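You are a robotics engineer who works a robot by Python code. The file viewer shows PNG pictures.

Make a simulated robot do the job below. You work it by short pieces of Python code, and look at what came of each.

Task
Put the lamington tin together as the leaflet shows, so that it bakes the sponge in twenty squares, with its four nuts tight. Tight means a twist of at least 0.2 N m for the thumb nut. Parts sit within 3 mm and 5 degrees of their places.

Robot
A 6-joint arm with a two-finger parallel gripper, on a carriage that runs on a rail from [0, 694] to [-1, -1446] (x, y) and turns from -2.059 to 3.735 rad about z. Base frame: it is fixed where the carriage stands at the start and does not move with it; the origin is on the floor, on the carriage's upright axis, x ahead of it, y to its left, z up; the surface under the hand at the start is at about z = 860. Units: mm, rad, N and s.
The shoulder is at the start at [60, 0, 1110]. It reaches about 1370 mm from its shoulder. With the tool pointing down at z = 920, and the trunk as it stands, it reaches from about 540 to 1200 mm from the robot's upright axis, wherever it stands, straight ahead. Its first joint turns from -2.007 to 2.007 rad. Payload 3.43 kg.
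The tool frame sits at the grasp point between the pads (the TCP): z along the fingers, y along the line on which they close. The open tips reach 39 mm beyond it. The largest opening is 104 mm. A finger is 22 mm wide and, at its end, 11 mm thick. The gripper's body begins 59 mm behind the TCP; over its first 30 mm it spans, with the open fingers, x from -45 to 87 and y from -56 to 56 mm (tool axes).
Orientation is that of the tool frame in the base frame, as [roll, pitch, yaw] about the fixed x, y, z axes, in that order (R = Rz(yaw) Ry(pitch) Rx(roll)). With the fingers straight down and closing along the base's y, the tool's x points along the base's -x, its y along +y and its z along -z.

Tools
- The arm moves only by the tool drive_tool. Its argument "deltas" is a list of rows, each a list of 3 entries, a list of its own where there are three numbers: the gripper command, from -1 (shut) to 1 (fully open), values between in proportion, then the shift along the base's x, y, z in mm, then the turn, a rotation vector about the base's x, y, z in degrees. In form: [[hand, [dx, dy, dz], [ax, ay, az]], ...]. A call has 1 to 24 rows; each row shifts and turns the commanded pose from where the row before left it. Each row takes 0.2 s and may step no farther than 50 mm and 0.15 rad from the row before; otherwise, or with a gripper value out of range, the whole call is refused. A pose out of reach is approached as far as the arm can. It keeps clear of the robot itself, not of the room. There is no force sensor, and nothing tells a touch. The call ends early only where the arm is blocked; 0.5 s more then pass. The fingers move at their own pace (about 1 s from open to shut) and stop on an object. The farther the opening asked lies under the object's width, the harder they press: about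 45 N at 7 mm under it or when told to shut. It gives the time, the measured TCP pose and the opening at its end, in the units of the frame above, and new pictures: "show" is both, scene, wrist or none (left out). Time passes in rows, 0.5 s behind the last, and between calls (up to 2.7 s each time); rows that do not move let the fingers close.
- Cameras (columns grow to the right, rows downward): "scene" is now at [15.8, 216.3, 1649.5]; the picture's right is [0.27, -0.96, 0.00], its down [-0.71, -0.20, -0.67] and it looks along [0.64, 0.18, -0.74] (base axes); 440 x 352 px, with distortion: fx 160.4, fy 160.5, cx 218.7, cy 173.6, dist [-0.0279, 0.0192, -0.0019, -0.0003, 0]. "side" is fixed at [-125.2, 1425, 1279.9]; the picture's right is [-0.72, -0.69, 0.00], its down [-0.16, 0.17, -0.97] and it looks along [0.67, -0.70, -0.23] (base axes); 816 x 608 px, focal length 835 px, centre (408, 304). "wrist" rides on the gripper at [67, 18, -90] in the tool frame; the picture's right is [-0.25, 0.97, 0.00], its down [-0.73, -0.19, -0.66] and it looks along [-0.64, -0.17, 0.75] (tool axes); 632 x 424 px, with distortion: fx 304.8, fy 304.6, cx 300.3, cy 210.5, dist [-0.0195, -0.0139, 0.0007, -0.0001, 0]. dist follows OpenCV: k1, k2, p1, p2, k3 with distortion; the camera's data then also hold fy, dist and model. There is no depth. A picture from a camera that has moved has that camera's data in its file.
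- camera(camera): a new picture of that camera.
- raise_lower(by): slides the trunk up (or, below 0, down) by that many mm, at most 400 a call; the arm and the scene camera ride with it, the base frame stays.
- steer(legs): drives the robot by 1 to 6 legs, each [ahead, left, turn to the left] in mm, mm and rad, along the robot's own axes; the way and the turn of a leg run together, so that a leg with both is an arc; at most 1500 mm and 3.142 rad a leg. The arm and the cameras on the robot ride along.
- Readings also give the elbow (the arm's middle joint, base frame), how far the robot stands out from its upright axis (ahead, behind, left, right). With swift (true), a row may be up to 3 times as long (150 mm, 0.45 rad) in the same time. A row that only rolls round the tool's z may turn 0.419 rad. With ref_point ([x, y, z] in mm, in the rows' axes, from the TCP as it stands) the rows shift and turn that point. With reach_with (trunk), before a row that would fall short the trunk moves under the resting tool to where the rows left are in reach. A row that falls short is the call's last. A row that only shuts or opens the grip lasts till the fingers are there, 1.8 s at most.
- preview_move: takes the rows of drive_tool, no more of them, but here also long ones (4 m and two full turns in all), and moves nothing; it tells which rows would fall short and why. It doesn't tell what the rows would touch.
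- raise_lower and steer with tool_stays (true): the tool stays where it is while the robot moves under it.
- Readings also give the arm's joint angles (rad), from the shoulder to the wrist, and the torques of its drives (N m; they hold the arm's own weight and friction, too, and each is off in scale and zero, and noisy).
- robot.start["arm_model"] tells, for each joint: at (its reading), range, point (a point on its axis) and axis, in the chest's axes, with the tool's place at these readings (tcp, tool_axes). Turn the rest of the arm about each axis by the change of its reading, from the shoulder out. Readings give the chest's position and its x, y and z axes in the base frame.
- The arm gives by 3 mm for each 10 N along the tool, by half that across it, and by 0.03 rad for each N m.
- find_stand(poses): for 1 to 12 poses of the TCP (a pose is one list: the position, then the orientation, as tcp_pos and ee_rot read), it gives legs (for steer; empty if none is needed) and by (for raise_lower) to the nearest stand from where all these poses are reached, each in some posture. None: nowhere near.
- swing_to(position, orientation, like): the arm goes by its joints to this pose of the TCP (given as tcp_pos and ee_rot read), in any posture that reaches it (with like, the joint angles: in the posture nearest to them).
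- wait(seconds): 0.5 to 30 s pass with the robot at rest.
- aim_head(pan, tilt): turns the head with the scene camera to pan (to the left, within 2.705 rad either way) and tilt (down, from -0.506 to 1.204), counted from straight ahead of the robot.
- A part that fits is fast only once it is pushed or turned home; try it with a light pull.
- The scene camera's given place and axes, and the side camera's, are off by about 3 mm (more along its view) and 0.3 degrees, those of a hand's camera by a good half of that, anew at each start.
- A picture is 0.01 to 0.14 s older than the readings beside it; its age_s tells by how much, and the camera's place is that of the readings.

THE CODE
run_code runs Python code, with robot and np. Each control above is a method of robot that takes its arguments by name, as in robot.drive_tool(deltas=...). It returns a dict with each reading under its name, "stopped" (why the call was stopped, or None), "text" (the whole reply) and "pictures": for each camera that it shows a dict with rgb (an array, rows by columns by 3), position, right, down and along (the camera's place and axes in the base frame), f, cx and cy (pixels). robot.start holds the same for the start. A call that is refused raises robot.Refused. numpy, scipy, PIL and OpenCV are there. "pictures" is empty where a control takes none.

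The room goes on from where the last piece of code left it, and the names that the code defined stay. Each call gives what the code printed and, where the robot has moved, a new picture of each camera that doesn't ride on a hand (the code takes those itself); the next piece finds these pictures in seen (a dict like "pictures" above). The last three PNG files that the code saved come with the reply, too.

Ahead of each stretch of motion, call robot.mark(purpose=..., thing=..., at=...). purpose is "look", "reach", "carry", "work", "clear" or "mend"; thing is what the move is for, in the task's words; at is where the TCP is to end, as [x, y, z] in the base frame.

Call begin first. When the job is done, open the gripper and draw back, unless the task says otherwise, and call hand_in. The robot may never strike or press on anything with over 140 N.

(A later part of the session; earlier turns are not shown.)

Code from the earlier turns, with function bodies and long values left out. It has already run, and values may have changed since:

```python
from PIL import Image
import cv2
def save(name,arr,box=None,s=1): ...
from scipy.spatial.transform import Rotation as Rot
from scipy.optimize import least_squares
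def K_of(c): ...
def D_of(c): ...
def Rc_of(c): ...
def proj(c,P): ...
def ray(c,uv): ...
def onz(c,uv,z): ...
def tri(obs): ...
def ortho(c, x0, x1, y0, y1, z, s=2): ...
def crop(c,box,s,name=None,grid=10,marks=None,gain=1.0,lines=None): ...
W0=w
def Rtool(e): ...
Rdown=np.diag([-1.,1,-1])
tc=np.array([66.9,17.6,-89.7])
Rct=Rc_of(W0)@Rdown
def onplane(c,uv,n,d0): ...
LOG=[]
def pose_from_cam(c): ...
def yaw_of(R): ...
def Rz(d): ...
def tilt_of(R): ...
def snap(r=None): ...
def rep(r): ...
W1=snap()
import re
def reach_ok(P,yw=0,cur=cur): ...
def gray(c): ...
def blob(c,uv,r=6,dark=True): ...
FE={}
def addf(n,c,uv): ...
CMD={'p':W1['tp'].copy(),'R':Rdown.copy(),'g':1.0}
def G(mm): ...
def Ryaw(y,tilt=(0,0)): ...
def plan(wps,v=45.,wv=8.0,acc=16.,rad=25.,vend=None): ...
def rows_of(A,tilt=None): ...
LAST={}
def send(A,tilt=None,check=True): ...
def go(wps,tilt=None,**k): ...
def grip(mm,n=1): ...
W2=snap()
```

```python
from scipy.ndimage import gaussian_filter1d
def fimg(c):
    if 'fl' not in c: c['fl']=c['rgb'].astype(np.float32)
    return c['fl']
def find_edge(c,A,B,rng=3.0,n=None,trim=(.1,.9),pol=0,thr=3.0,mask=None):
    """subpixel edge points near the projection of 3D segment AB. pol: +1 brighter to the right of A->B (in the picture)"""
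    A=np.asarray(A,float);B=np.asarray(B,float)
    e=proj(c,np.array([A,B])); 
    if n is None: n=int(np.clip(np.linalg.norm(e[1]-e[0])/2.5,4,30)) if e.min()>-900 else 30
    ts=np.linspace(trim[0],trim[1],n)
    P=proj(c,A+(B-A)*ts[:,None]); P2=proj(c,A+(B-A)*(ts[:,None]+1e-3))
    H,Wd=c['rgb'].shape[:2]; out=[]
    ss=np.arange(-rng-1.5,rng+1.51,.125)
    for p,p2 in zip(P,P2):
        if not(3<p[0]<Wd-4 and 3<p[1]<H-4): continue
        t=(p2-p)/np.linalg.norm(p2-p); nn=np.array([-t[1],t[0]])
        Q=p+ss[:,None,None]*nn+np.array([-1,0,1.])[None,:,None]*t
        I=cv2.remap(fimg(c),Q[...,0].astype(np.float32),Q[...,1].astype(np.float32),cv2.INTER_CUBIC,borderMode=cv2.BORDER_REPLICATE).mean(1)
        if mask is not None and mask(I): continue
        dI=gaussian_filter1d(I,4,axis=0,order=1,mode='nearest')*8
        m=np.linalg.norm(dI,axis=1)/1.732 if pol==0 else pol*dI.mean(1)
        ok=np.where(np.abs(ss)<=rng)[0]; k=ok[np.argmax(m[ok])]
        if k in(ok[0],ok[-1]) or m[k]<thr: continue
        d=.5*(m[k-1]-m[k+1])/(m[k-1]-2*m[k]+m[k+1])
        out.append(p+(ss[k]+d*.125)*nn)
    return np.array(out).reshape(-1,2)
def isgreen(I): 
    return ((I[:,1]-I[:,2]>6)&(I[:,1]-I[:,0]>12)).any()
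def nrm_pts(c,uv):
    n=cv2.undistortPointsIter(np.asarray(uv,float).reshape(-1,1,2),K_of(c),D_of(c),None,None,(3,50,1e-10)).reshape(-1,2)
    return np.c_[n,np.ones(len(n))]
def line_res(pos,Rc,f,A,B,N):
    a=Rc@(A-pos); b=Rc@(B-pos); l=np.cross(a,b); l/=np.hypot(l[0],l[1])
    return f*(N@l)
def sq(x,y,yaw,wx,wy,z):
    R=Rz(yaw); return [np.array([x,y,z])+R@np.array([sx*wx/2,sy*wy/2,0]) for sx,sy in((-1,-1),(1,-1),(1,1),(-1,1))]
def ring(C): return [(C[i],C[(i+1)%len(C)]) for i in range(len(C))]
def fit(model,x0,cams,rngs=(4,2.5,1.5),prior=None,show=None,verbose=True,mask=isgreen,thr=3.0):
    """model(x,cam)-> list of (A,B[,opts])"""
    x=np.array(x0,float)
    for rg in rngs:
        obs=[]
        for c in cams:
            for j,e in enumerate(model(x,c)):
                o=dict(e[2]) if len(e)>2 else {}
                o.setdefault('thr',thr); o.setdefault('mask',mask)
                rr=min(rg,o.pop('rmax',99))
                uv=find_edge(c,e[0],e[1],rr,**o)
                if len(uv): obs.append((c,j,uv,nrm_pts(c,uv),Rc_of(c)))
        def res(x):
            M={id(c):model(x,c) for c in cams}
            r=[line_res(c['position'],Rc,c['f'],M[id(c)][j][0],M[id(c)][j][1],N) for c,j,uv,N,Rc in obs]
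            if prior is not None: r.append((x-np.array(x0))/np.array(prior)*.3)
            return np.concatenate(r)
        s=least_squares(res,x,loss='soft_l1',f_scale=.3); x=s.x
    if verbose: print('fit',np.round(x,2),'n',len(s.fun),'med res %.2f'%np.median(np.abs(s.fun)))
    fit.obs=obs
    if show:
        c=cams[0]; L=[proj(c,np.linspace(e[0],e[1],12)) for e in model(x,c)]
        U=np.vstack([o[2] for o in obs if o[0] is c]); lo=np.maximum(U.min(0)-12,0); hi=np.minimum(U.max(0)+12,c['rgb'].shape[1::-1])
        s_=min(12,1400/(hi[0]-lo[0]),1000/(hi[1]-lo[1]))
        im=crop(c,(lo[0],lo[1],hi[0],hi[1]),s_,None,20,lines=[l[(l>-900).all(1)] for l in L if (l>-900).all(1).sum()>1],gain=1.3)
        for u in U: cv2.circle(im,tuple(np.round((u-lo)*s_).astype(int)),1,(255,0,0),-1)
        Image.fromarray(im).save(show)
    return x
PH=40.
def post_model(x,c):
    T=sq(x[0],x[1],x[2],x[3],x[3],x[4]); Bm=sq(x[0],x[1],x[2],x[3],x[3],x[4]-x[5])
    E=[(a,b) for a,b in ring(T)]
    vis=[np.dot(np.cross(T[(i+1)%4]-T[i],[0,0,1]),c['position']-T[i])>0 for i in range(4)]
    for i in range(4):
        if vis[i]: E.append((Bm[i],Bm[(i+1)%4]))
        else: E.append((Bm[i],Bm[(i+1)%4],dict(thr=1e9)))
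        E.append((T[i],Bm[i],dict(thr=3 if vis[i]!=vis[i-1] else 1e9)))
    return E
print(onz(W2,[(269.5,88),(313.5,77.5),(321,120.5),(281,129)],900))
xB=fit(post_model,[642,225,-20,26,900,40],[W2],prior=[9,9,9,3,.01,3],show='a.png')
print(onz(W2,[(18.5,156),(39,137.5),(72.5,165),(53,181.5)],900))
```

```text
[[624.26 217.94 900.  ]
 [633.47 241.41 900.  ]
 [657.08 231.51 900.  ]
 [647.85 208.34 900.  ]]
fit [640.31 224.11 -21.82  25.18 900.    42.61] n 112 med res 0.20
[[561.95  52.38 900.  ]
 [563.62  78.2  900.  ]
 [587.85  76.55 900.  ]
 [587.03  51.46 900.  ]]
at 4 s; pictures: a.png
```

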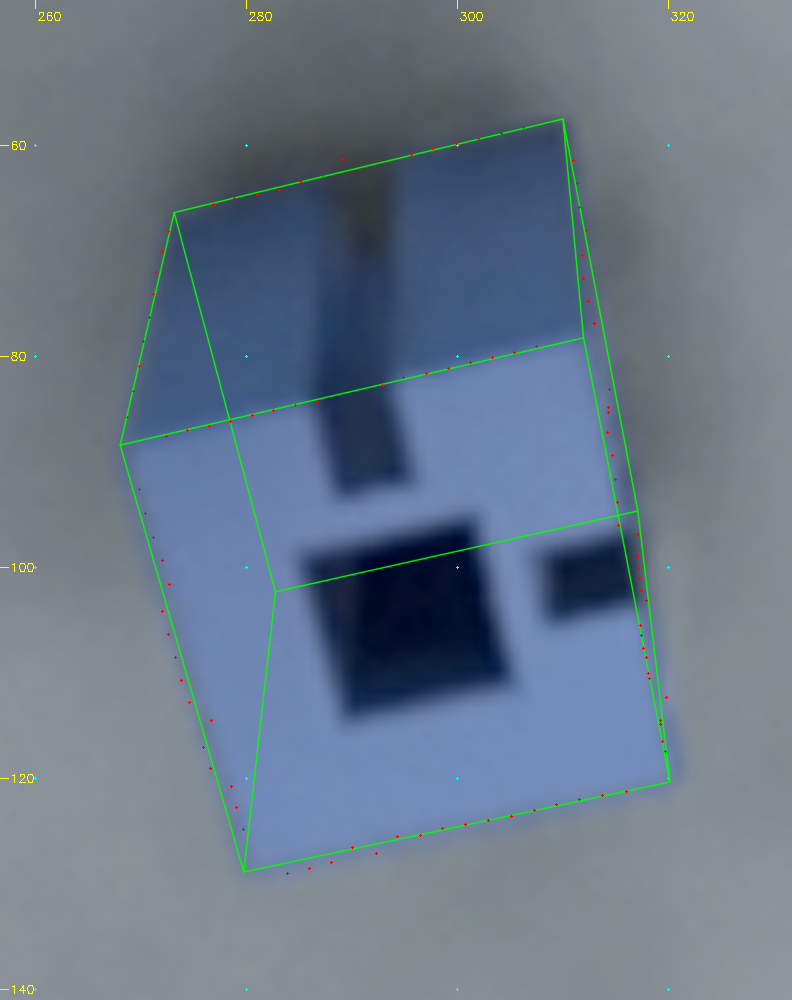

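```python
def find_edge(c,A,B,rng=3.0,n=None,trim=(.1,.9),pol=0,thr=3.0,mask=None,col=False):
    A=np.asarray(A,float);B=np.asarray(B,float)
    if thr>1e8: return np.zeros((0,2))
    e=proj(c,np.array([A,B])); 
    if n is None: n=int(np.clip(np.linalg.norm(e[1]-e[0])/2.5,4,30)) if e.min()>-900 else 40
    ts=np.linspace(trim[0],trim[1],n)
    P=proj(c,A+(B-A)*ts[:,None]); P2=proj(c,A+(B-A)*(ts[:,None]+1e-3))
    H,Wd=c['rgb'].shape[:2]; out=[]
    ss=np.arange(-rng-1.5,rng+1.51,.125)
    for p,p2 in zip(P,P2):
        if not(3<p[0]<Wd-4 and 3<p[1]<H-4): continue
        t=(p2-p)/np.linalg.norm(p2-p); nn=np.array([-t[1],t[0]])
        Q=p+ss[:,None,None]*nn+np.array([-1,0,1.])[None,:,None]*t
        I=cv2.remap(fimg(c),Q[...,0].astype(np.float32),Q[...,1].astype(np.float32),cv2.INTER_CUBIC,borderMode=cv2.BORDER_REPLICATE).mean(1)
        if mask is not None and mask(I): continue
        dI=gaussian_filter1d(I,4,axis=0,order=1,mode='nearest')*8
        dl=dI@np.array([.3,.59,.11])
        m=np.linalg.norm(dI,axis=1)/1.732 if col else (np.abs(dl) if pol==0 else pol*dl)
        ok=np.where(np.abs(ss)<=rng)[0]; k=ok[np.argmax(m[ok])]
        if k in(ok[0],ok[-1]) or m[k]<thr: continue
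        d=.5*(m[k-1]-m[k+1])/(m[k-1]-2*m[k]+m[k+1])
        out.append(p+(ss[k]+d*.125)*nn)
    return np.array(out).reshape(-1,2)
NO=dict(thr=1e9)
def post_edges(x,y,yaw,w,ztop,h,hole,cpos):
    T=sq(x,y,yaw,w,w,ztop); Bm=sq(x,y,yaw,w,w,ztop-h)
    vis=[np.dot(np.cross(T[(i+1)%4]-T[i],[0,0,1]),cpos-T[i])>12*w for i in range(4)]
    hid=[np.dot(np.cross(T[(i+1)%4]-T[i],[0,0,1]),cpos-T[i])<-2*w for i in range(4)]
    E=[]
    for i in range(4):
        E.append((T[i],T[(i+1)%4],dict(thr=4) if vis[i] or hid[i] else NO))
        E.append((Bm[i],Bm[(i+1)%4],dict(thr=4) if vis[i] else NO))
        E.append((T[i],Bm[i],dict(thr=4) if (vis[i] and hid[i-1])or(hid[i] and vis[i-1]) else NO))
    E+=[(a,b,dict(trim=(.25,.75),n=6,rmax=2.5,thr=8)) for a,b in ring(sq(x,y,yaw,hole,hole,ztop))]
    return E
# ---- global adjustment
PAR={'he_t':[np.zeros(3),np.ones(3)*1.5],'he_r':[np.zeros(3),np.ones(3)*.25],
 'zt':[np.array([860.]),np.array([2.])],
 'pdim':[np.array([25.3,42,10.]),np.array([3,3,3.])],
 'B':[np.array([640,224,-21.8]),None],'C':[np.array([574.5,64,-3.5]),None],'D':[np.array([824.5,4,-2.]),None],
 'pl':[np.array([724.,410,3.7]),None],'pldim':[np.array([270,224.,5]),np.array([9,9,2.])],
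 'h1a':[np.array([778.2,236.1]),None],'h1b':[np.array([783.5,48.7]),None],'h2a':[np.array([974.5,217.3]),None],'h2b':[np.array([846.,81]),None],'hth':[np.array([3.]),np.array([.5])],
 'n4':[np.array([698,-26.,872]),None]}
VAL={k:v[0].copy() for k,v in PAR.items()}
def addpar(k,v,s=None): PAR[k]=[np.array(v,float),None if s is None else np.array(s,float)*np.ones(len(v))]; VAL[k]=np.array(v,float)
def rv(d): return cv2.Rodrigues(np.radians(np.asarray(d,float)))[0]
def toolpose(i,V=None):
    V=V or VAL; c=LOG[i]; d=V.get('c%d'%i,np.zeros(6))
    return c['tp']+d[:3], rv(d[3:])@c['tR']
def campose(i,V):
    p,R=toolpose(i,V)
    return p+R@(tc+V['he_t']), Rct@rv(V['he_r']).T@R.T
def cal(i,V=None):
    if isinstance(i,dict): i=i['id']
    V=V or VAL; c=LOG[i]; fimg(c); o=dict(c); o['position'],Rc=campose(i,V); o['right'],o['down'],o['along']=Rc; o['tp'],o['tR']=toolpose(i,V); return o
def m_post(n): return lambda V,cp: post_edges(*V[n],V['pdim'][0],V['zt'][0]+V['pdim'][1],V['pdim'][1],V['pdim'][2],cp)
def m_plate(V,cp): return [(a,b,dict(n=50,trim=(.02,.98),thr=8)) for a,b in ring(sq(*V['pl'],V['pldim'][0],V['pldim'][1],V['zt'][0]+V['pldim'][2]))]
MOD={'B':m_post('B'),'C':m_post('C'),'D':m_post('D'),'plate':m_plate}
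PTS={k:(lambda V,k=k: np.r_[V[k],V['zt'][0]+V['hth'][0]]) for k in('h1a','h1b','h2a','h2b')}; PTS['n4']=lambda V:V['n4']
EOBS={}
def observe(i,name,rng=2.5,only=None,mask=isgreen):
    c=cal(i); out=[]
    for j,e in enumerate(MOD[name](VAL,c['position'])):
        if only is not None and j not in only: continue
        o=dict(e[2]) if len(e)>2 else {}; rr=min(rng,o.pop('rmax',99)); o.setdefault('mask',mask)
        uv=find_edge(c,e[0],e[1],rr,**o)
        if len(uv)>=2: out.append((j,uv,nrm_pts(c,uv)))
    EOBS[(i,name)]=out; return sum(len(o[1]) for o in out)
SIGP=np.array([.6,.6,.6,.06,.06,.06])
def solve(free=None,verbose=True,pics=None):
    ids=sorted({k[0] for k in EOBS}|{i for n in FE if n in PTS for i in FE[n]}) if pics is None else list(pics)
    for i in ids:
        if 'c%d'%i not in PAR: addpar('c%d'%i,np.zeros(6),SIGP)
    keys=[k for k in PAR if not re.fullmatch(r'c\d+',k) or int(k[1:]) in ids] if free is None else list(free)
    sl={};n=0
    for k in keys: sl[k]=slice(n,n+len(VAL[k])); n+=len(VAL[k])
    x0=np.concatenate([VAL[k] for k in keys])
    class Tr(dict):
        def __init__(s,d): dict.__init__(s,d); s.used=set()
        def __getitem__(s,k): s.used.add(k); return dict.__getitem__(s,k)
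        def get(s,k,d=None): s.used.add(k); return dict.get(s,k,d)
    blocks=[]
    for (i,name),ob in EOBS.items():
        if i in ids and ob:
            def f(V,i=i,name=name,ob=ob):
                pos,Rc=campose(i,V); E=MOD[name](V,pos)
                return np.concatenate([line_res(pos,Rc,304.8,E[j][0],E[j][1],N) for j,uv,N in ob])/.3
            wt=np.concatenate([np.full(len(uv),min(1,4/len(uv))) for j,uv,N in ob])
            blocks.append((f,wt,(i,name)))
    for nme in FE:
        if nme in PTS:
            for i,uv in FE[nme].items():
                if i in ids:
                    N=nrm_pts(LOG[i],uv)[0]
                    def f(V,i=i,nme=nme,N=N):
                        pos,Rc=campose(i,V); q=Rc@(PTS[nme](V)-pos); return 304.8*(q[:2]/q[2]-N[:2])/.3
                    blocks.append((f,np.ones(2)*2,(i,nme)))
    V=dict(VAL); used=[]
    for f,wt,tag in blocks:
        T=Tr(V); f(T); used.append([k for k in keys if k in T.used])
    for it in range(8):
        H=np.zeros((n,n)); g=np.zeros(n)
        for (f,wt,tag),us in zip(blocks,used):
            if not us: continue
            r0=f(V); J=[];ix=[]
            for k in us:
                b=V[k]
                for a in range(len(b)):
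                    bb=b.copy(); bb[a]+=1e-3; V[k]=bb; J.append((f(V)-r0)/1e-3); ix.append(sl[k].start+a)
                V[k]=b
            J=np.array(J).T; ww=wt/(1+(r0/(2. if it<3 else 1.3))**2) if it>0 else wt/np.sqrt(1+r0**2)
            H[np.ix_(ix,ix)]+=J.T@(J*ww[:,None]); g[ix]+=J.T@(ww*r0)
        for k in keys:
            s=PAR[k][1] if PAR[k][1] is not None else np.full(len(V[k]),50.)
            ix=np.arange(n)[sl[k]]; H[ix,ix]+=1/s**2; g[ix]+=(V[k]-PAR[k][0])/s**2
        dx=-np.linalg.solve(H,g)
        for k in keys: V[k]=V[k]+dx[sl[k]]
        if it>3 and np.abs(dx).max()<.01: break
    VAL.update(V); sd=np.sqrt(np.diag(np.linalg.inv(H))); solve.sd={k:sd[sl[k]] for k in keys}
    solve.res={tag:(len(wt),round(float(np.median(np.abs(f(V)))*.3),2)) for f,wt,tag in blocks}
    if verbose:
        for k in keys:
            if verbose is True or k in verbose: print(k,np.round(V[k],2),'+-',np.round(sd[sl[k]],2))
def overlay(i,names,fn,box=None,s=None,gain=1.3,pts=True):
    c=cal(i); L=[]
    for nme in names:
        for e in MOD[nme](VAL,c['position']):
            l=proj(c,np.linspace(e[0],e[1],30)); l=l[(l>-900).all(1)]
            if len(l)>1: L.append(l)
    box=box or (0,0,632,330); s=s or min(1500/(box[2]-box[0]),1000/(box[3]-box[1]))
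    im=crop(c,box,s,None,20 if s>4 else 50,lines=L,gain=gain)
    if pts:
      for nme in names:
        for j,uv,N in EOBS.get((i,nme),[]):
            for u in uv: cv2.circle(im,tuple(np.round((u-box[:2])*s).astype(int)),1,(255,0,0),-1)
    Image.fromarray(im).save(fn)
addf('h1b',W2,blob(W2,(241,277.5),5)); addf('h2b',W2,blob(W2,(296,294.5),4)); addf('n4',W2,blob(W2,(133.5,268),5))
print(onz(W1,[(353.3,159.3),(312.5,1),(550,1),(536,108)],865),onz(W2,[(507,224.5),(400,1)],865),onz(W0,[(507.3,126.5)],865))
```

```text
[[863.37 315.82 865.  ]
 [677.25 303.77 865.  ]
 [730.64 531.37 865.  ]
 [846.59 539.69 865.  ]] [[860.92 316.5  865.  ]
 [635.2  301.01 865.  ]] [863.07 316.54 865.  ]
at 4 s; pictures: none, as the robot has not moved
```

```python
addpar('pl',[720.5,418.3,3.9]); addpar('pldim',[269.,224,5],[9,9,2]); 
for rg in (4,2,1.5):
    for i,n in [(2,'B'),(2,'C'),(0,'D'),(1,'D'),(0,'plate'),(1,'plate'),(2,'plate')]: observe(i,n,rg)
    solve(verbose=rg==1.5)
print(solve.res)
overlay(2,['B','C','plate'],'a.png')
overlay(1,['D','plate'],'b.png')
```

```text
he_t [ 0.19  1.6  -0.28] +- [1.29 1.3  1.27]
he_r [ 0.07 -0.2   0.04] +- [0.09 0.1  0.18]
zt [859.5] +- [1.4]
pdim [25.57 41.25  9.33] +- [0.12 0.21 0.08]
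B [642.14 225.29 -21.42] +- [1.34 1.37 0.5 ]
C [576.19  64.84  -3.02] +- [1.54 1.69 0.35]
D [826.94   4.24   3.58] +- [1.73 1.69 0.57]
pl [723.29 420.46   3.75] +- [4.76 1.52 0.19]
pldim [269.05 224.03   5.02] +- [8.96 0.87 0.75]
h1a [779.28 237.08] +- [1.43 1.42]
h1b [784.26  49.22] +- [1.62 1.62]
h2a [976.14 218.12] +- [1.83 1.71]
h2b [847.48  81.37] +- [1.67 1.63]
hth [3.09] +- [0.38]
n4 [698.41 -25.56 871.9 ] +- [1.67 1.72 1.44]
c0 [-0.08 -0.21 -0.08 -0.04  0.01  0.01] +- [0.51 0.52 0.47 0.05 0.06 0.05]
c1 [-0.67  0.25 -0.01  0.01  0.02 -0.03] +- [0.48 0.48 0.46 0.05 0.05 0.04]
c2 [ 0.75 -0.05  0.13  0.01 -0.05  0.01] +- [0.49 0.48 0.47 0.05 0.05 0.05]
{(2, 'B'): (87, 0.3), (2, 'C'): (125, 0.1), (0, 'D'): (79, 0.1), (1, 'D'): (60, 0.12), (0, 'plate'): (55, 0.05), (1, 'plate'): (85, 0.05), (2, 'plate'): (62, 0.1), (0, 'h1a'): (2, 0.02), (1, 'h1a'): (2, 0.02), (0, 'h1b'): (2, 0.05), (1, 'h1b'): (2, 0.04), (2, 'h1b'): (2, 0.07), (0, 'h2a'): (2, 0.04), (1, 'h2a'): (2, 0.04), (0, 'n4'): (2, 0.06), (1, 'n4'): (2, 0.04), (2, 'n4'): (2, 0.05), (0, 'h2b'): (2, 0.12), (2, 'h2b'): (2, 0.94)}
at 4 s; pictures: a.png, b.png
```

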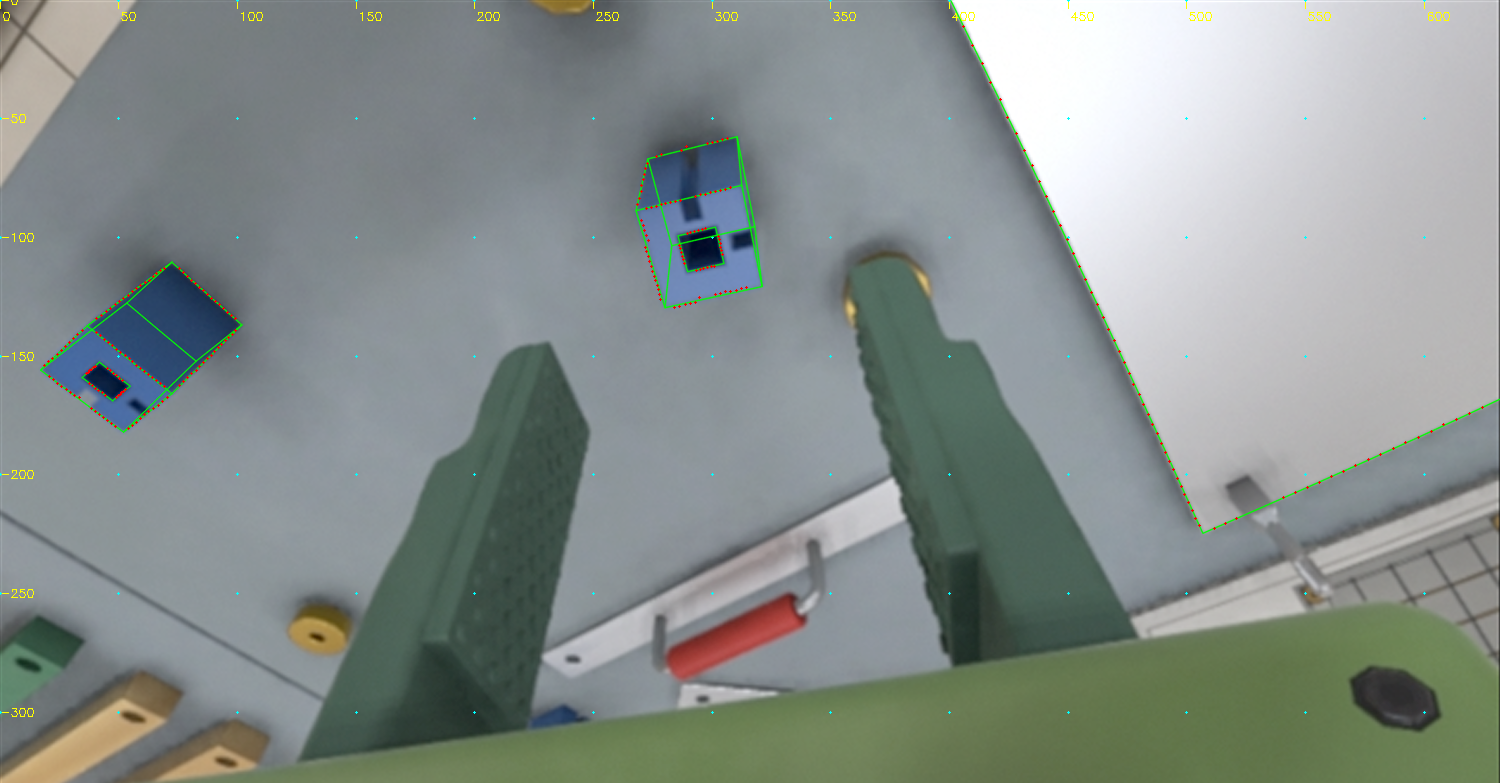

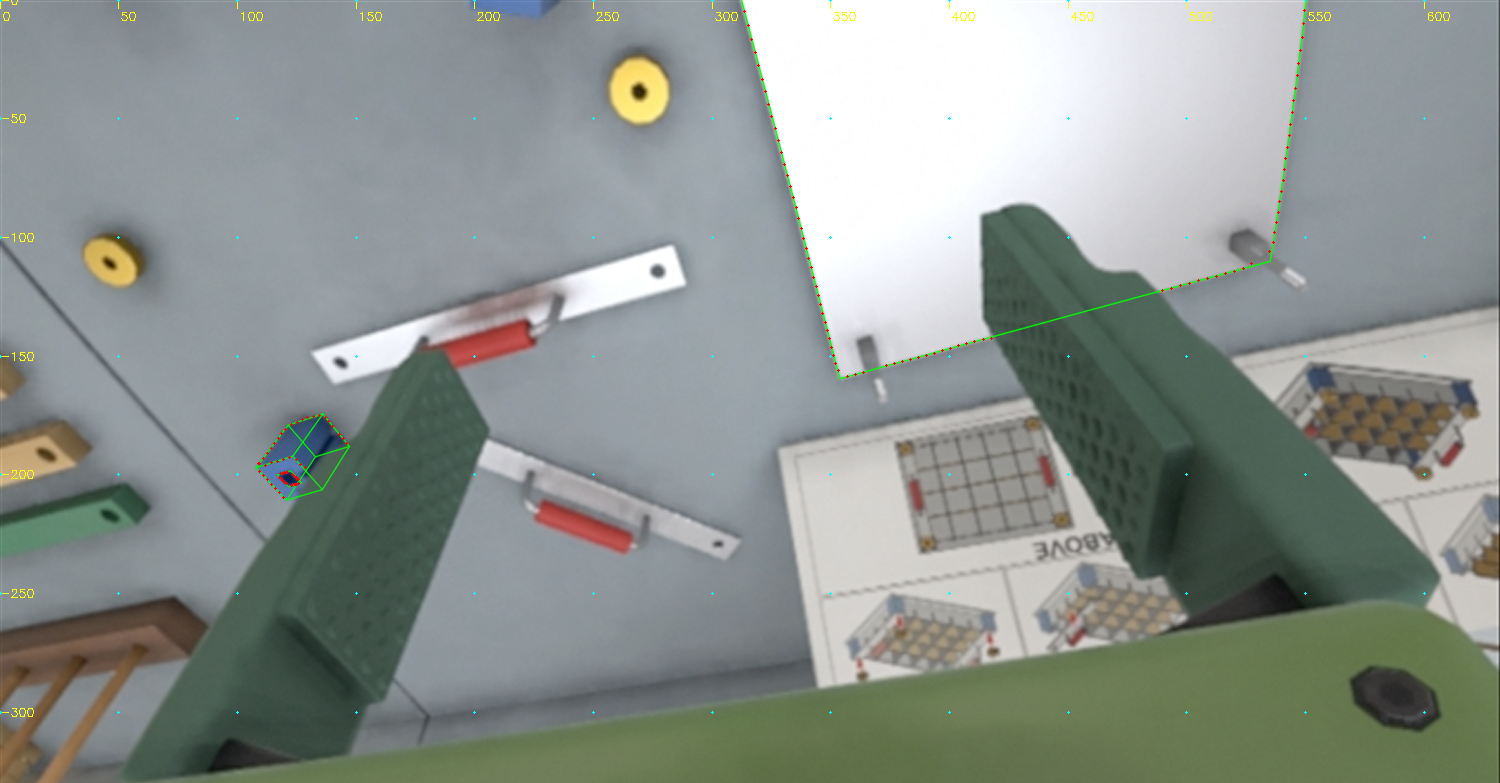

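```python
del FE['h2b'][2]
def camT():
    o=dict(W0); o['position']=tc+VAL['he_t']; o['right'],o['down'],o['along']=Rct@rv(VAL['he_r']).T; return o
def inT(c):
    o=camT(); o['rgb']=c['rgb']; o['fl']=fimg(c); return o
for c,g in ((W0,104),(W1,104),(W2,54)):
    ct=inT(c); ct['position']=tc; 
    for sgn in (-1,1):
        if sgn==1 and g<100: continue
        y=sgn*g/2
        uv=find_edge(ct,[-10,y,-20],[-10,y,35],5,thr=4); P=onplane(ct,uv,[0,1,0],y); 
        uv=find_edge(ct,[-8,y,38],[8,y,38],5,thr=4); Q=onplane(ct,uv,[0,1,0],y)
        print(g,sgn,'far edge x',np.median(P[:,0]).round(2),np.polyfit(P[:,2],P[:,0],1),'tip z',np.median(Q[:,2]).round(2),np.polyfit(Q[:,0],Q[:,2],1))
crop(W2,(170,135,260,310),6,'a.png',10,gain=2)
crop(W2,(340,100,440,290),6,'b.png',10,gain=2)
```

```text
104 -1 far edge x -9.1 [ 0.   -9.11] tip z 37.3 [ 0.01 37.29]
104 1 far edge x -11.09 [  0.   -11.13] tip z 40.56 [ 0.03 40.65]
104 -1 far edge x -9.07 [ 0.   -9.08] tip z 37.24 [ 0.01 37.25]
104 1 far edge x -11.03 [ -0.   -11.04] tip z 40.37 [ 0.02 40.46]
Traceback (most recent call last):
  File "code16", line 13, in <module>
    uv=find_edge(ct,[-8,y,38],[8,y,38],5,thr=4); Q=onplane(ct,uv,[0,1,0],y)
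                                                   ~~~~~~~^^^^^^^^^^^^^^^^^
  File "code5", line 6, in onplane
    d=ray(c,uv); n=np.array(n,float); t=(d0-c['position']@n)/(d@n)
  File "code2", line 23, in ray
    n=cv2.undistortPointsIter(uv,K_of(c),D_of(c),None,None,(cv2.TERM_CRITERIA_COUNT|cv2.TERM_CRITERIA_EPS,50,1e-10)).reshape(-1,2)
      ~~~~~~~~~~~~~~~~~~~~~~~^^^^^^^^^^^^^^^^^^^^^^^^^^^^^^^^^^^^^^^^^^^^^^^^^^^^^^^^^^^^^^^^^^^^^^^^^^^^^^^^^^^^^^^
cv2.error: OpenCV(4.12.0) /io/opencv/modules/calib3d/src/undistort.dispatch.cpp:347: error: (-215:Assertion failed) CV_IS_MAT(_src) && CV_IS_MAT(_dst) && (_src->rows == 1 || _src->cols == 1) && (_dst->rows == 1 || _dst->cols == 1) && _src->cols + _src->rows - 1 == _dst->rows + _dst->cols - 1 && (CV_MAT_TYPE(_src->type) == CV_32FC2 || CV_MAT_TYPE(_src->type) == CV_64FC2) && (CV_MAT_TYPE(_dst->type) == CV_32FC2 || CV_MAT_TYPE(_dst->type) == CV_64FC2) in function 'cvUndistortPointsInternal'
at 4 s; pictures: none, as the robot has not moved
```

```python
ct=inT(W2); ct['position']=tc+[0,.57,0]
print(onplane(ct,[(231.5,144.5),(248.5,182),(222.5,305),(188,271)],[0,1,0],-27))
print(onplane(ct,[(358.5,114),(400,233),(374,108),(398,143),(411,144.5)],[1,0,0],10.5))
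crop(W2,(170,135,260,310),6,'a.png',10,gain=2)
crop(W2,(340,100,440,290),6,'b.png',10,gain=2)
Sx=seen['side']
print(onplane(Sx,[(556.5,312.5)],[1,0,0],642+10),onplane(Sx,[(588.5,301.5)],[1,0,0],642-10))
crop(Sx,(530,200,620,360),6,'c.png',10,gain=1.5)
```

```text
[[ 11.67 -27.    27.54]
 [ -8.7  -27.    27.29]
 [ -9.1  -27.   -37.63]
 [ 11.7  -27.   -39.91]]
[[ 10.5   27.9   29.62]
 [ 10.5   28.03 -38.46]
 [ 10.5   34.59  31.69]
 [ 10.5   37.01   1.3 ]
 [ 10.5   40.55  -1.31]]
[652.   250.27 938.72] [632.   182.31 949.85]
at 4 s; pictures: a.png, b.png, c.png
```

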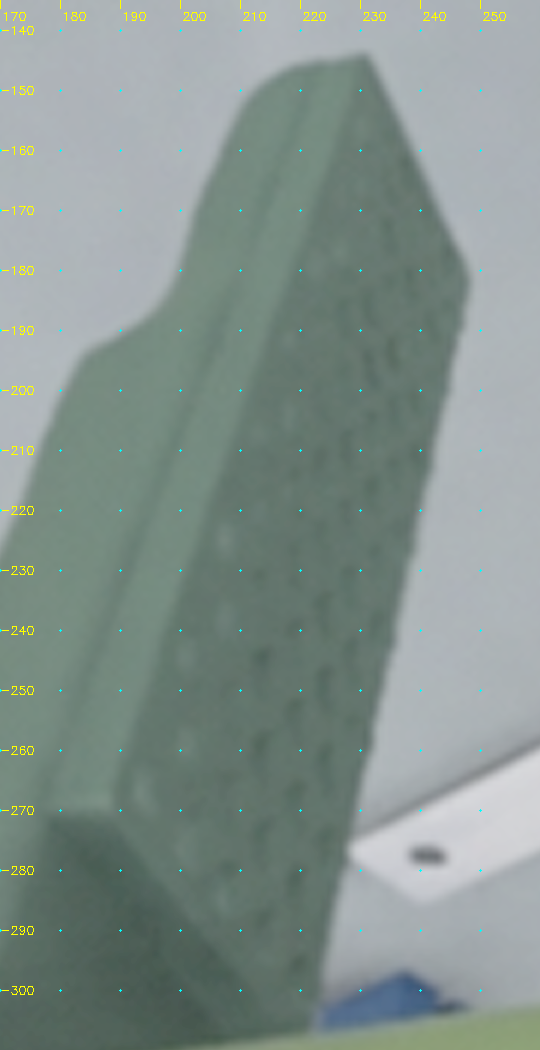

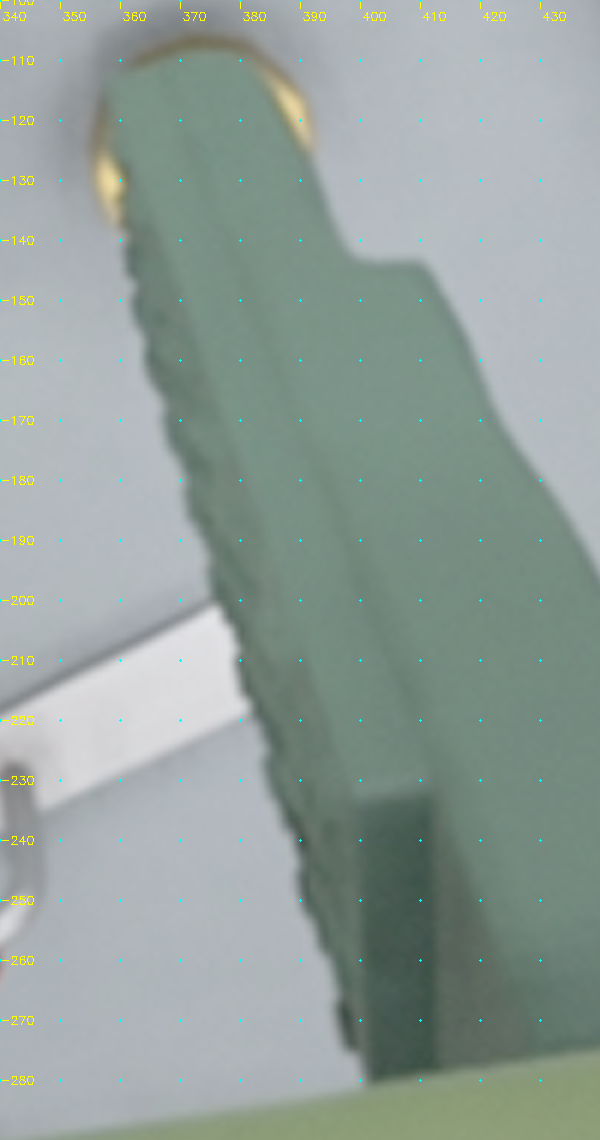

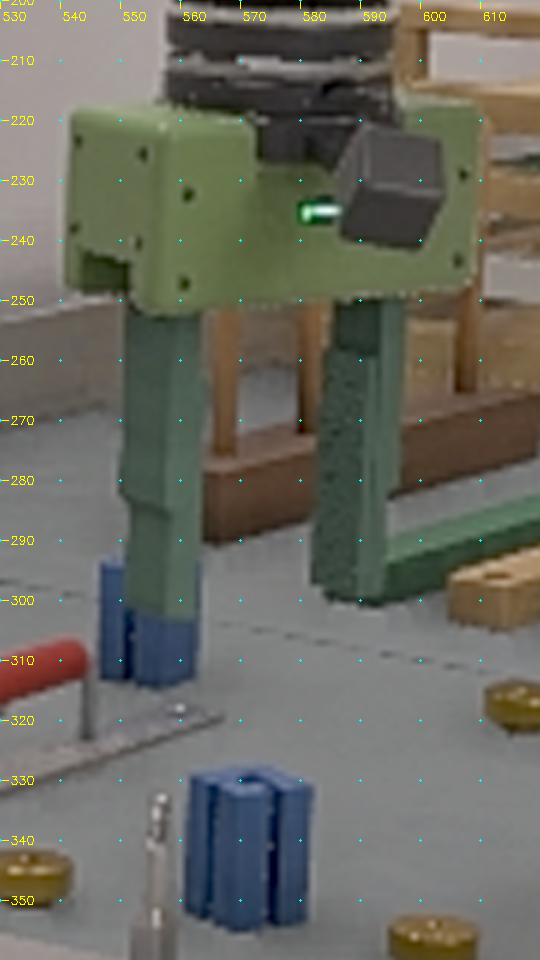

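```python
PAR['he_t']=[np.array([-.8,.8,0]),np.array([.7,.5,1.])]
solve(verbose=['he_t','he_r','zt','B','pl','pldim','c2','pdim'])
def to_cmd(i,P,yaw):
    """command that puts the tool at P,yaw, given that picture i was taken at the present command"""
    p,R=toolpose(i); return np.r_[np.asarray(P)+CMD['p']-p, yaw+CMD['yaw']-yaw_of(R)]
t=to_cmd(2,[*VAL['B'][:2],VAL['zt'][0]+42],VAL['B'][2]); print(t)
robot.mark(purpose='reach',thing='corner post',at=list(t[:3]))
go([(t[0],t[1],t[2]+40,t[3],46),(t[0],t[1],t[2],t[3],46,25)])
grip(0)
W3=snap()
save('a.png',W3['rgb'],None,2.4)
```

```text
he_t [-0.68  1.   -0.15] +- [0.68 0.49 0.92]
he_r [ 0.07 -0.19  0.02] +- [0.09 0.09 0.18]
zt [859.4] +- [1.24]
pdim [25.57 41.25  9.33] +- [0.12 0.21 0.08]
B [642.89 224.6  -21.38] +- [0.84 0.72 0.5 ]
pl [723.91 419.79   3.77] +- [4.68 1.08 0.19]
pldim [269.06 223.97   5.03] +- [8.96 0.85 0.75]
c2 [ 0.87  0.1   0.17  0.   -0.06  0.02] +- [0.46 0.45 0.46 0.05 0.05 0.05]
[642.46 222.79 902.07 -21.29]
5 rows; cmd [642.46 222.79 902.07] yaw -21.29
t 5.4 tcp [643.1, 222.6, 901.9] yaw -21.46 tilt [0.2  0.11 0.  ] gap 46.4 stop None tq [-1.39, -42.5, -1.61, -1.69, -0.5, -0.47, -0.26]
1 rows; cmd [642.46 222.79 902.07] yaw -21.29
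t 6.1 tcp [642.9, 222.7, 902.0] yaw -21.46 tilt [0.2  0.11 0.  ] gap 26.0 stop None tq [0.36, -41.6, -0.87, -2.76, -0.54, -0.34, -0.18]
pic 3 tool by cam [641.78 222.94 902.9 ] yaw -21.47 tilt [ 0.19 -0.04 -0.  ]
at 6 s; pictures: scene, side, a.png
```

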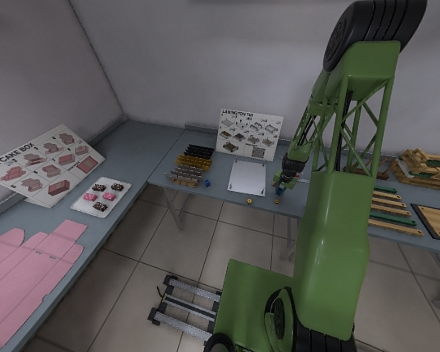

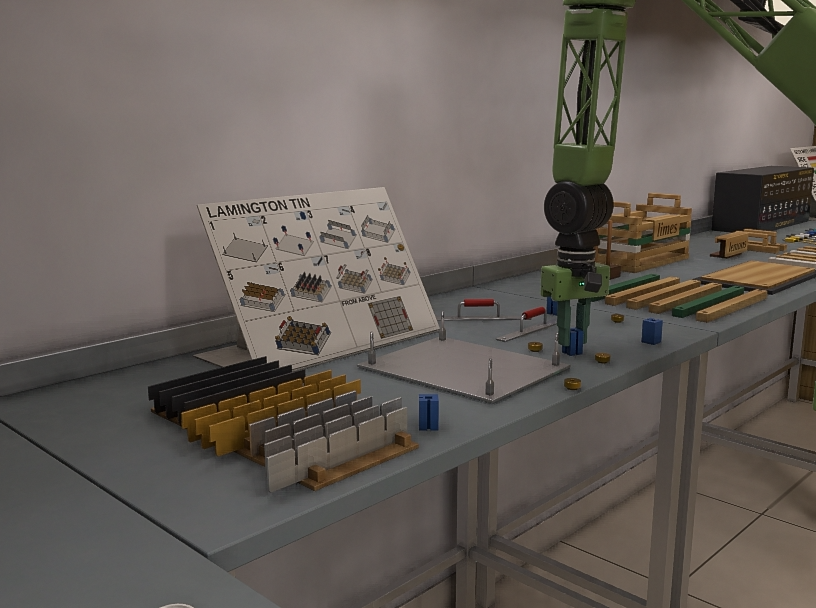

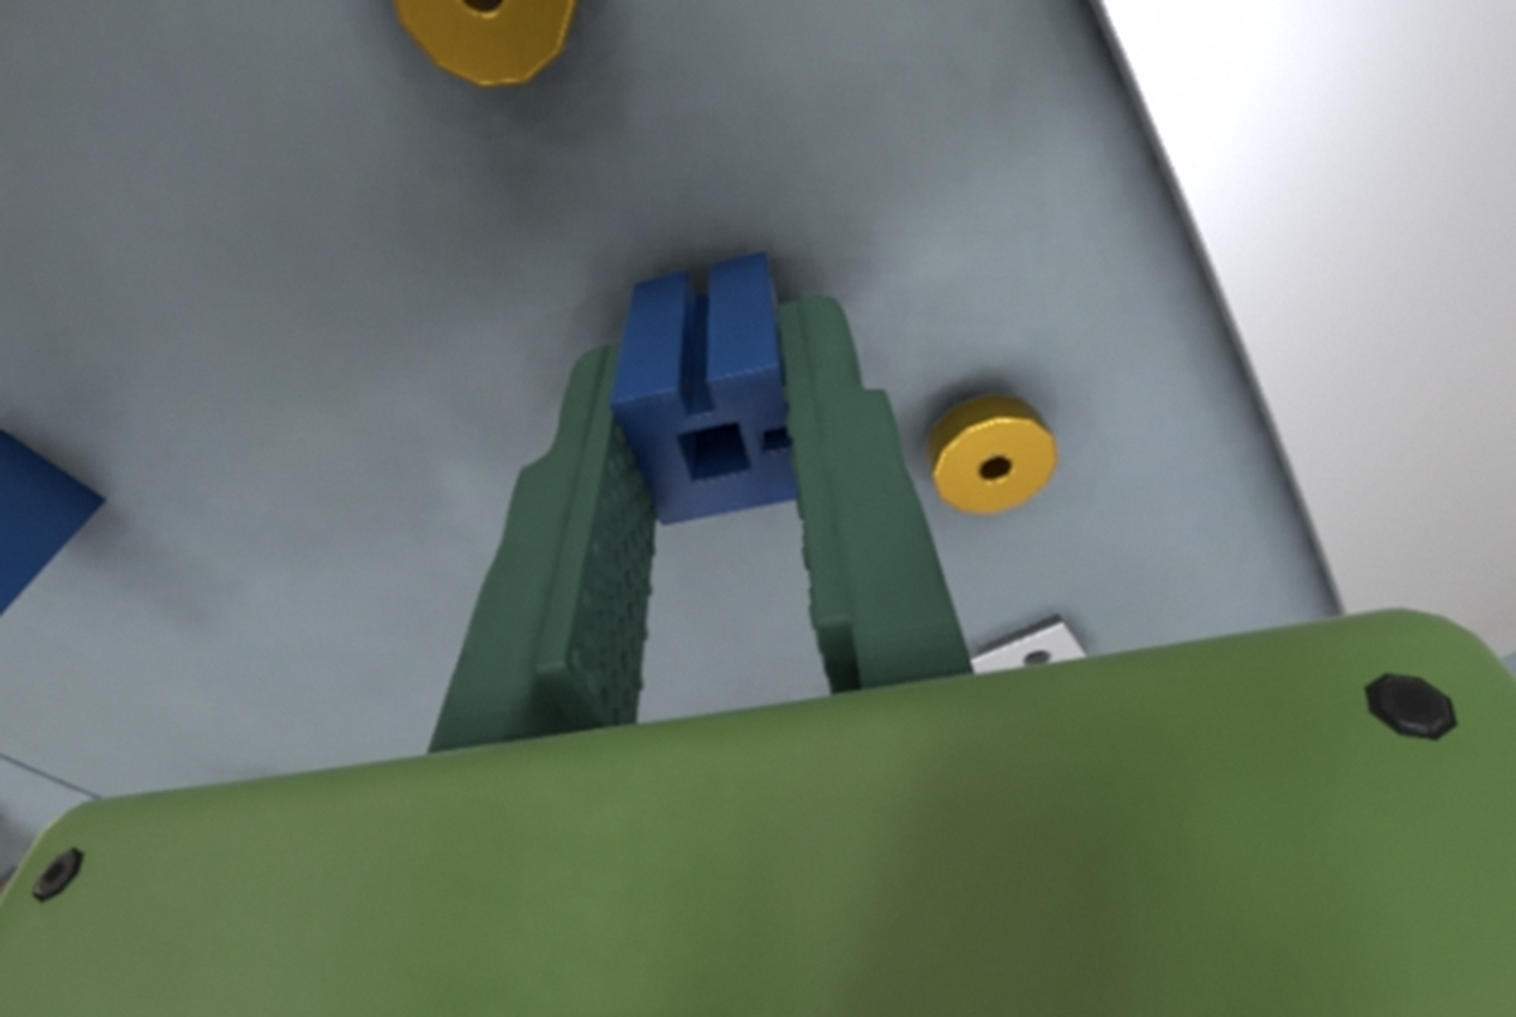

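```python
ct=inT(W3)
def inhand_post(x,c):
    T=[np.array([x[0],x[1],x[2]])+Rz(x[3])@np.array([sx,sy,0])*x[4]/2 for sx,sy in((-1,-1),(1,-1),(1,1),(-1,1))]
    Hh=[np.array([x[0],x[1],x[2]])+Rz(x[3])@np.array([sx,sy,0])*x[5]/2 for sx,sy in((-1,-1),(1,-1),(1,1),(-1,1))]
    d=np.array([0,0,x[6]])
    E=[(T[3],T[0],dict(trim=(.1,.9))),(T[1],T[2],dict(trim=(.05,.35))),(T[1],T[2],dict(trim=(.65,.95))),(T[1]+d,T[2]+d,dict(trim=(.05,.35))),(T[1]+d,T[2]+d,dict(trim=(.65,.95))),(T[1],T[1]+d,dict(trim=(.6,.95))),(T[2],T[2]+d,dict(trim=(.6,.95)))]
    return E+[(a,b,dict(trim=(.2,.8))) for a,b in ring(Hh)]
xh=fit(inhand_post,[0,0,1,0,25.8,9.4,41.3],[ct],prior=[5,5,5,5,.3,1,1],show='a.png',thr=2)
ct0=ct
print(onplane(ct,[(241,150),(256,143.5),(325.5,127),(342,123)],[1,0,0],10.5))
crop(W2,(505,190,570,260),13,'b.png',5,gain=1.2)
```

```text
fit [-1.14 -0.2   2.65  0.22 25.6   9.86 42.71] n 201 med res 0.13
[[ 10.5  -21.38  21.25]
 [ 10.5  -15.1   23.8 ]
 [ 10.5   14.37  23.6 ]
 [ 10.5   21.05  23.66]]
at 6 s; pictures: a.png, b.png
```

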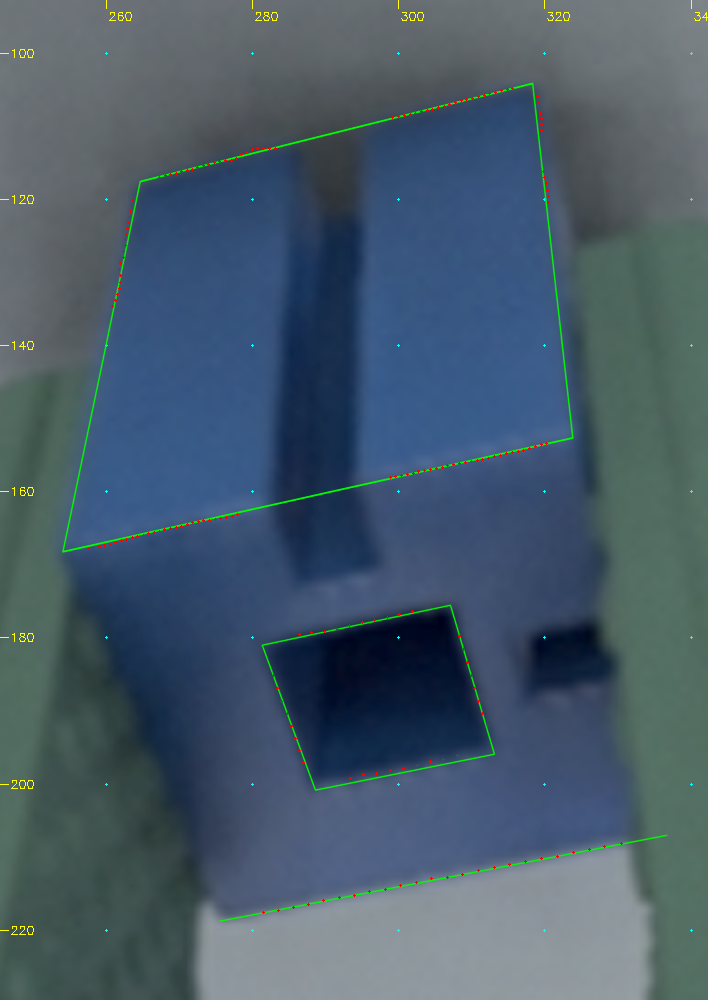

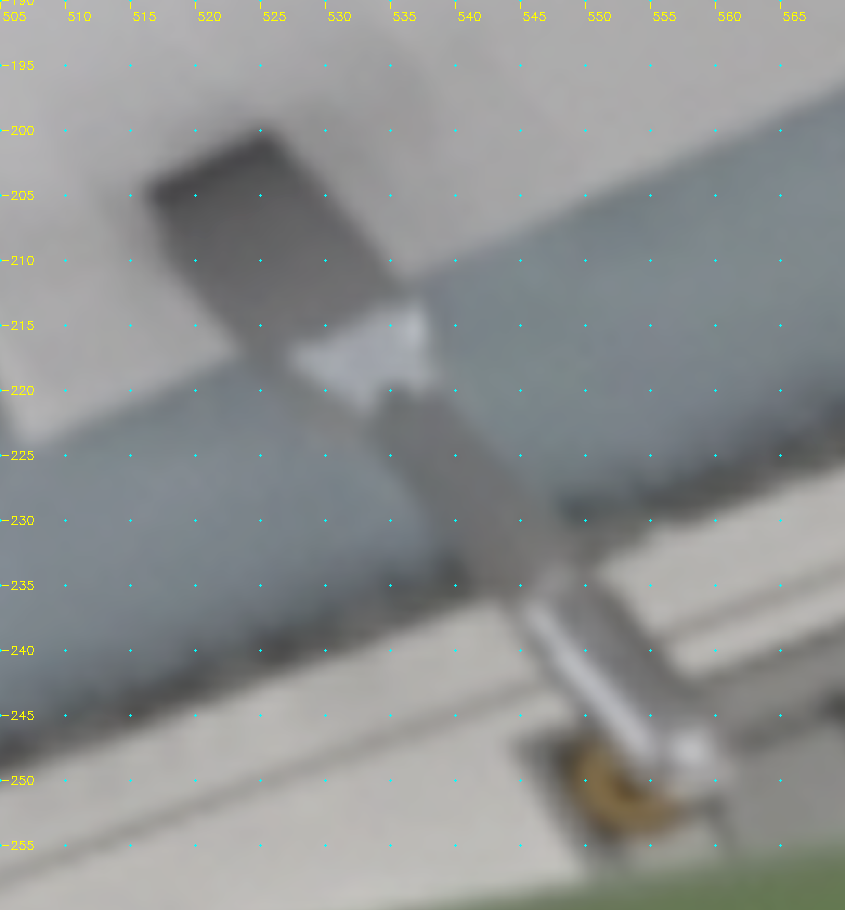

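```python
GAM=[1.0]
def fimg(c):
    k='fl%.2f'%GAM[0]
    if k not in c: c[k]=(255*(c['rgb']/255.)**GAM[0]).astype(np.float32)
    return c[k]
def inT(c):
    o=camT(); o={k:v for k,v in o.items() if not k.startswith('fl')}; o['rgb']=c['rgb']; return o
def holem(x,c): return [(a,b,dict(trim=(.3,.7),n=6,thr=2)) for a,b in ring(sq(x[0],x[1],x[2],x[3],x[3],901.5))]
for gm in (1,1.5,2.2):
    GAM[0]=gm; print('gamma',gm)
    for i,n in((2,'B'),(2,'C'),(0,'D'),(3,'B')):
        fit(holem,[*VAL[n],9.6],[cal(i)],rngs=(3,2),prior=[9,9,.01,9])
GAM[0]=1
```

```text
gamma 1
fit [642.63 224.8  -21.38   9.58] n 28 med res 0.07
fit [577.07  65.01  -2.99   9.18] n 28 med res 0.03
fit [827.16   3.85   3.6    8.71] n 28 med res 0.03
fit [642.65 224.97 -21.38   9.6 ] n 25 med res 0.12
gamma 1.5
fit [642.63 224.84 -21.38   9.92] n 28 med res 0.04
fit [577.08  65.03  -2.99   9.51] n 28 med res 0.09
fit [827.11   3.86   3.6    9.3 ] n 28 med res 0.03
fit [642.63 225.02 -21.38   9.66] n 22 med res 0.03
gamma 2.2
fit [642.63 224.84 -21.38  10.2 ] n 28 med res 0.02
fit [577.09  65.1   -2.99   9.78] n 25 med res 0.07
fit [827.05   3.83   3.6    9.83] n 28 med res 0.02
fit [642.56 224.89 -21.38   9.9 ] n 21 med res 0.06
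at 6 s; pictures: none, as the robot has not moved
```

```python
def fimg(c):
    if 'fl' not in c: c['fl']=c['rgb'].astype(np.float32)
    if 'lin' not in c: c['lin']=(((c['rgb']/255.)**2.2)@np.array([.3,.59,.11])).astype(np.float32)
    return c['fl']
def inT(c):
    fimg(c); o=camT(); 
    for k in('rgb','fl','lin'): o[k]=c[k]
    return o
def find_edge(c,A,B,rng=3.0,n=None,trim=(.1,.9),pol=0,thr=3.0,mask=None,col=False,ridge=0,ts=None):
    A=np.asarray(A,float);B=np.asarray(B,float)
    if thr>1e8: return np.zeros((0,2))
    e=proj(c,np.array([A,B])); fl=fimg(c)
    if n is None: n=int(np.clip(np.linalg.norm(e[1]-e[0])*(trim[1]-trim[0])/2.,3,30)) if e.min()>-900 else 40
    if ts is None: ts=np.linspace(trim[0],trim[1],n)
    ts=np.asarray(ts)
    P=proj(c,A+(B-A)*ts[:,None]); P2=proj(c,A+(B-A)*(ts[:,None]+1e-3))
    H,Wd=c['rgb'].shape[:2]; out=[]
    ss=np.arange(-rng-2.5,rng+2.51,.125)
    for p,p2 in zip(P,P2):
        if not(2<p[0]<Wd-3 and 2<p[1]<H-3): continue
        t=(p2-p)/np.linalg.norm(p2-p); nn=np.array([-t[1],t[0]])
        Q=(p+ss[:,None,None]*nn+np.array([-1,0,1.])[None,:,None]*t).astype(np.float32)
        I=cv2.remap(fl,Q[...,0],Q[...,1],cv2.INTER_CUBIC,borderMode=cv2.BORDER_REPLICATE).mean(1)
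        if mask is not None and mask(I[8:-8]): continue
        Ll=cv2.remap(c['lin'],Q[...,0],Q[...,1],cv2.INTER_CUBIC,borderMode=cv2.BORDER_REPLICATE).mean(1)
        if ridge:
            dl=-ridge*gaussian_filter1d(I@np.array([.3,.59,.11]),7,order=2,mode='nearest')*64; m=dl
        else:
            dI=gaussian_filter1d(I,4,axis=0,order=1,mode='nearest')*8
            dl=dI@np.array([.3,.59,.11])
            m=np.linalg.norm(dI,axis=1)/1.732 if col else (np.abs(dl) if pol==0 else pol*dl)
        ok=np.where(np.abs(ss)<=rng)[0]; k=ok[np.argmax(m[ok])]
        if k in(ok[0],ok[-1]) or m[k]<thr: continue
        if not col and not ridge:
            m=np.sign(dl[k])*gaussian_filter1d(Ll,4,order=1,mode='nearest'); k=k-7+np.argmax(m[k-7:k+8])
        den=(m[k-1]-2*m[k]+m[k+1])
        d=np.clip(.5*(m[k-1]-m[k+1])/den,-1,1) if den<0 else 0
        out.append(p+(ss[k]+d*.125)*nn)
    return np.array(out).reshape(-1,2)
SG={'NR':(-1,-1),'FR':(1,-1),'FL':(1,1),'NL':(-1,1)}
def PL(V,x,y,h=0.):
    """tin frame (h above the plate's top) to base frame"""
    a=np.radians(V['pl'][2]); return np.array([V['pl'][0]+x*np.cos(a)-y*np.sin(a),V['pl'][1]+x*np.sin(a)+y*np.cos(a),V['zt'][0]+V['pldim'][2]+h])
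def stud(V,k,h=0.): return PL(V,SG[k][0]*(V['pldim'][0]/2-V['sdim'][0]),SG[k][1]*(V['pldim'][1]/2-V['sdim'][0]),h)
addpar('sdim',[18.,8.5,6.],[2,1,1])  # inset, square width, rod diameter
def m_stud(k):
    def f(V,cp):
        c0=stud(V,k); w_=V['sdim'][1]; Bm=sq(c0[0],c0[1],V['pl'][2],w_,w_,c0[2]); up=np.array([0,0,15.])
        sc=[np.dot(np.cross(Bm[(i+1)%4]-Bm[i],[0,0,1]),cp-Bm[i]) for i in range(4)]
        E=[]
        for i in range(4):
            E.append((Bm[i],Bm[(i+1)%4],dict(trim=(.25,.75),n=4,thr=6) if sc[i]>15*w_ else NO))
            E.append((Bm[i],Bm[i]+up,dict(trim=(.15,.8),n=5,thr=6) if (sc[i]>0)!=(sc[i-1]>0) else NO))
        d=c0-cp; t=np.array([-d[1],d[0],0]); t*=V['sdim'][2]/2/np.linalg.norm(t)
        for s in(-1,1): E.append((c0+s*t+[0,0,24],c0+s*t+[0,0,38],dict(n=6,thr=5,rmax=1.5)))
        return E
    return f
for k in SG: MOD['s'+k]=m_stud(k)
addpar('B3',VAL['B']); MOD['B3']=m_post('B3')
addpar('n3',[696,250,872.]); PTS['n3']=lambda V:V['n3']; addf('n3',W3,blob(W3,(414.5,194.5),10))
for rg in (3,2,1.5):
    for i,n in [(2,'B'),(2,'C'),(0,'D'),(1,'D'),(0,'plate'),(1,'plate'),(2,'plate'),(3,'plate'),(3,'B3'),(0,'sFR'),(1,'sFR'),(2,'sFR'),(1,'sFL')]: observe(i,n,rg)
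    solve(verbose=rg==1.5)
print(solve.res)
overlay(2,['sFR','plate'],'a.png',(490,180,580,265))
overlay(3,['B3','plate'],'b.png')
print(stud(VAL,'FR'), VAL['B3'], toolpose(3)[1].T@(np.r_[VAL['B3'][:2],VAL['zt'][0]+VAL['pdim'][1]]-toolpose(3)[0]))
```

```text
he_t [-0.74  1.01 -0.19] +- [0.66 0.49 0.91]
he_r [ 0.04 -0.17  0.03] +- [0.07 0.08 0.18]
zt [859.26] +- [1.1]
pdim [25.71 41.68 10.02] +- [0.1  0.19 0.07]
B [642.91 224.85 -21.51] +- [0.8  0.65 0.52]
C [576.98  64.54  -2.98] +- [1.01 0.96 0.34]
D [827.33   4.1    3.76] +- [1.26 1.1  0.56]
pl [723.4  419.89   3.76] +- [4.63 0.94 0.18]
pldim [269.05 223.35   5.83] +- [8.96 0.71 0.6 ]
h1a [779.88 236.69] +- [0.94 0.82]
h1b [784.85  48.95] +- [1.14 1.01]
h2a [976.54 217.76] +- [1.38 1.3 ]
h2b [847.73  81.  ] +- [1.22 1.08]
hth [3.31] +- [0.37]
n4 [699.05 -25.71 871.97] +- [1.21 1.07 1.16]
c0 [-0.11 -0.15 -0.17 -0.03  0.02 -0.  ] +- [0.5  0.47 0.45 0.05 0.05 0.04]
c1 [-0.77  0.16  0.05  0.    0.02 -0.02] +- [0.46 0.42 0.44 0.05 0.05 0.04]
c2 [ 0.88  0.21  0.39  0.02 -0.05  0.01] +- [0.43 0.37 0.37 0.05 0.05 0.04]
sdim [17.56  9.05  5.53] +- [0.1  0.08 0.11]
B3 [642.88 224.53 -22.17] +- [0.91 0.67 0.49]
n3 [697.52 254.86 872.28] +- [0.94 0.72 1.45]
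c3 [-0.   -0.22 -0.2  -0.01 -0.01  0.01] +- [0.6  0.38 0.45 0.06 0.06 0.05]
{(2, 'B'): (87, 0.3), (2, 'C'): (126, 0.08), (0, 'D'): (79, 0.08), (1, 'D'): (61, 0.08), (0, 'plate'): (55, 0.08), (1, 'plate'): (85, 0.08), (2, 'plate'): (62, 0.11), (3, 'plate'): (34, 0.06), (3, 'B3'): (82, 0.16), (0, 'sFR'): (27, 0.09), (1, 'sFR'): (23, 0.13), (2, 'sFR'): (26, 0.11), (1, 'sFL'): (29, 0.06), (0, 'h1a'): (2, 0.03), (1, 'h1a'): (2, 0.03), (0, 'h1b'): (2, 0.06), (1, 'h1b'): (2, 0.06), (2, 'h1b'): (2, 0.04), (0, 'h2a'): (2, 0.03), (1, 'h2a'): (2, 0.02), (0, 'n4'): (2, 0.04), (1, 'n4'): (2, 0.07), (2, 'n4'): (2, 0.04), (1, 'n3'): (2, 0.07), (3, 'n3'): (2, 0.04), (0, 'h2b'): (2, 0.0)}
[846.28 333.64 865.09] [642.88 224.53 -22.17] [-0.36  2.08  1.77]
at 6 s; pictures: a.png, b.png
```

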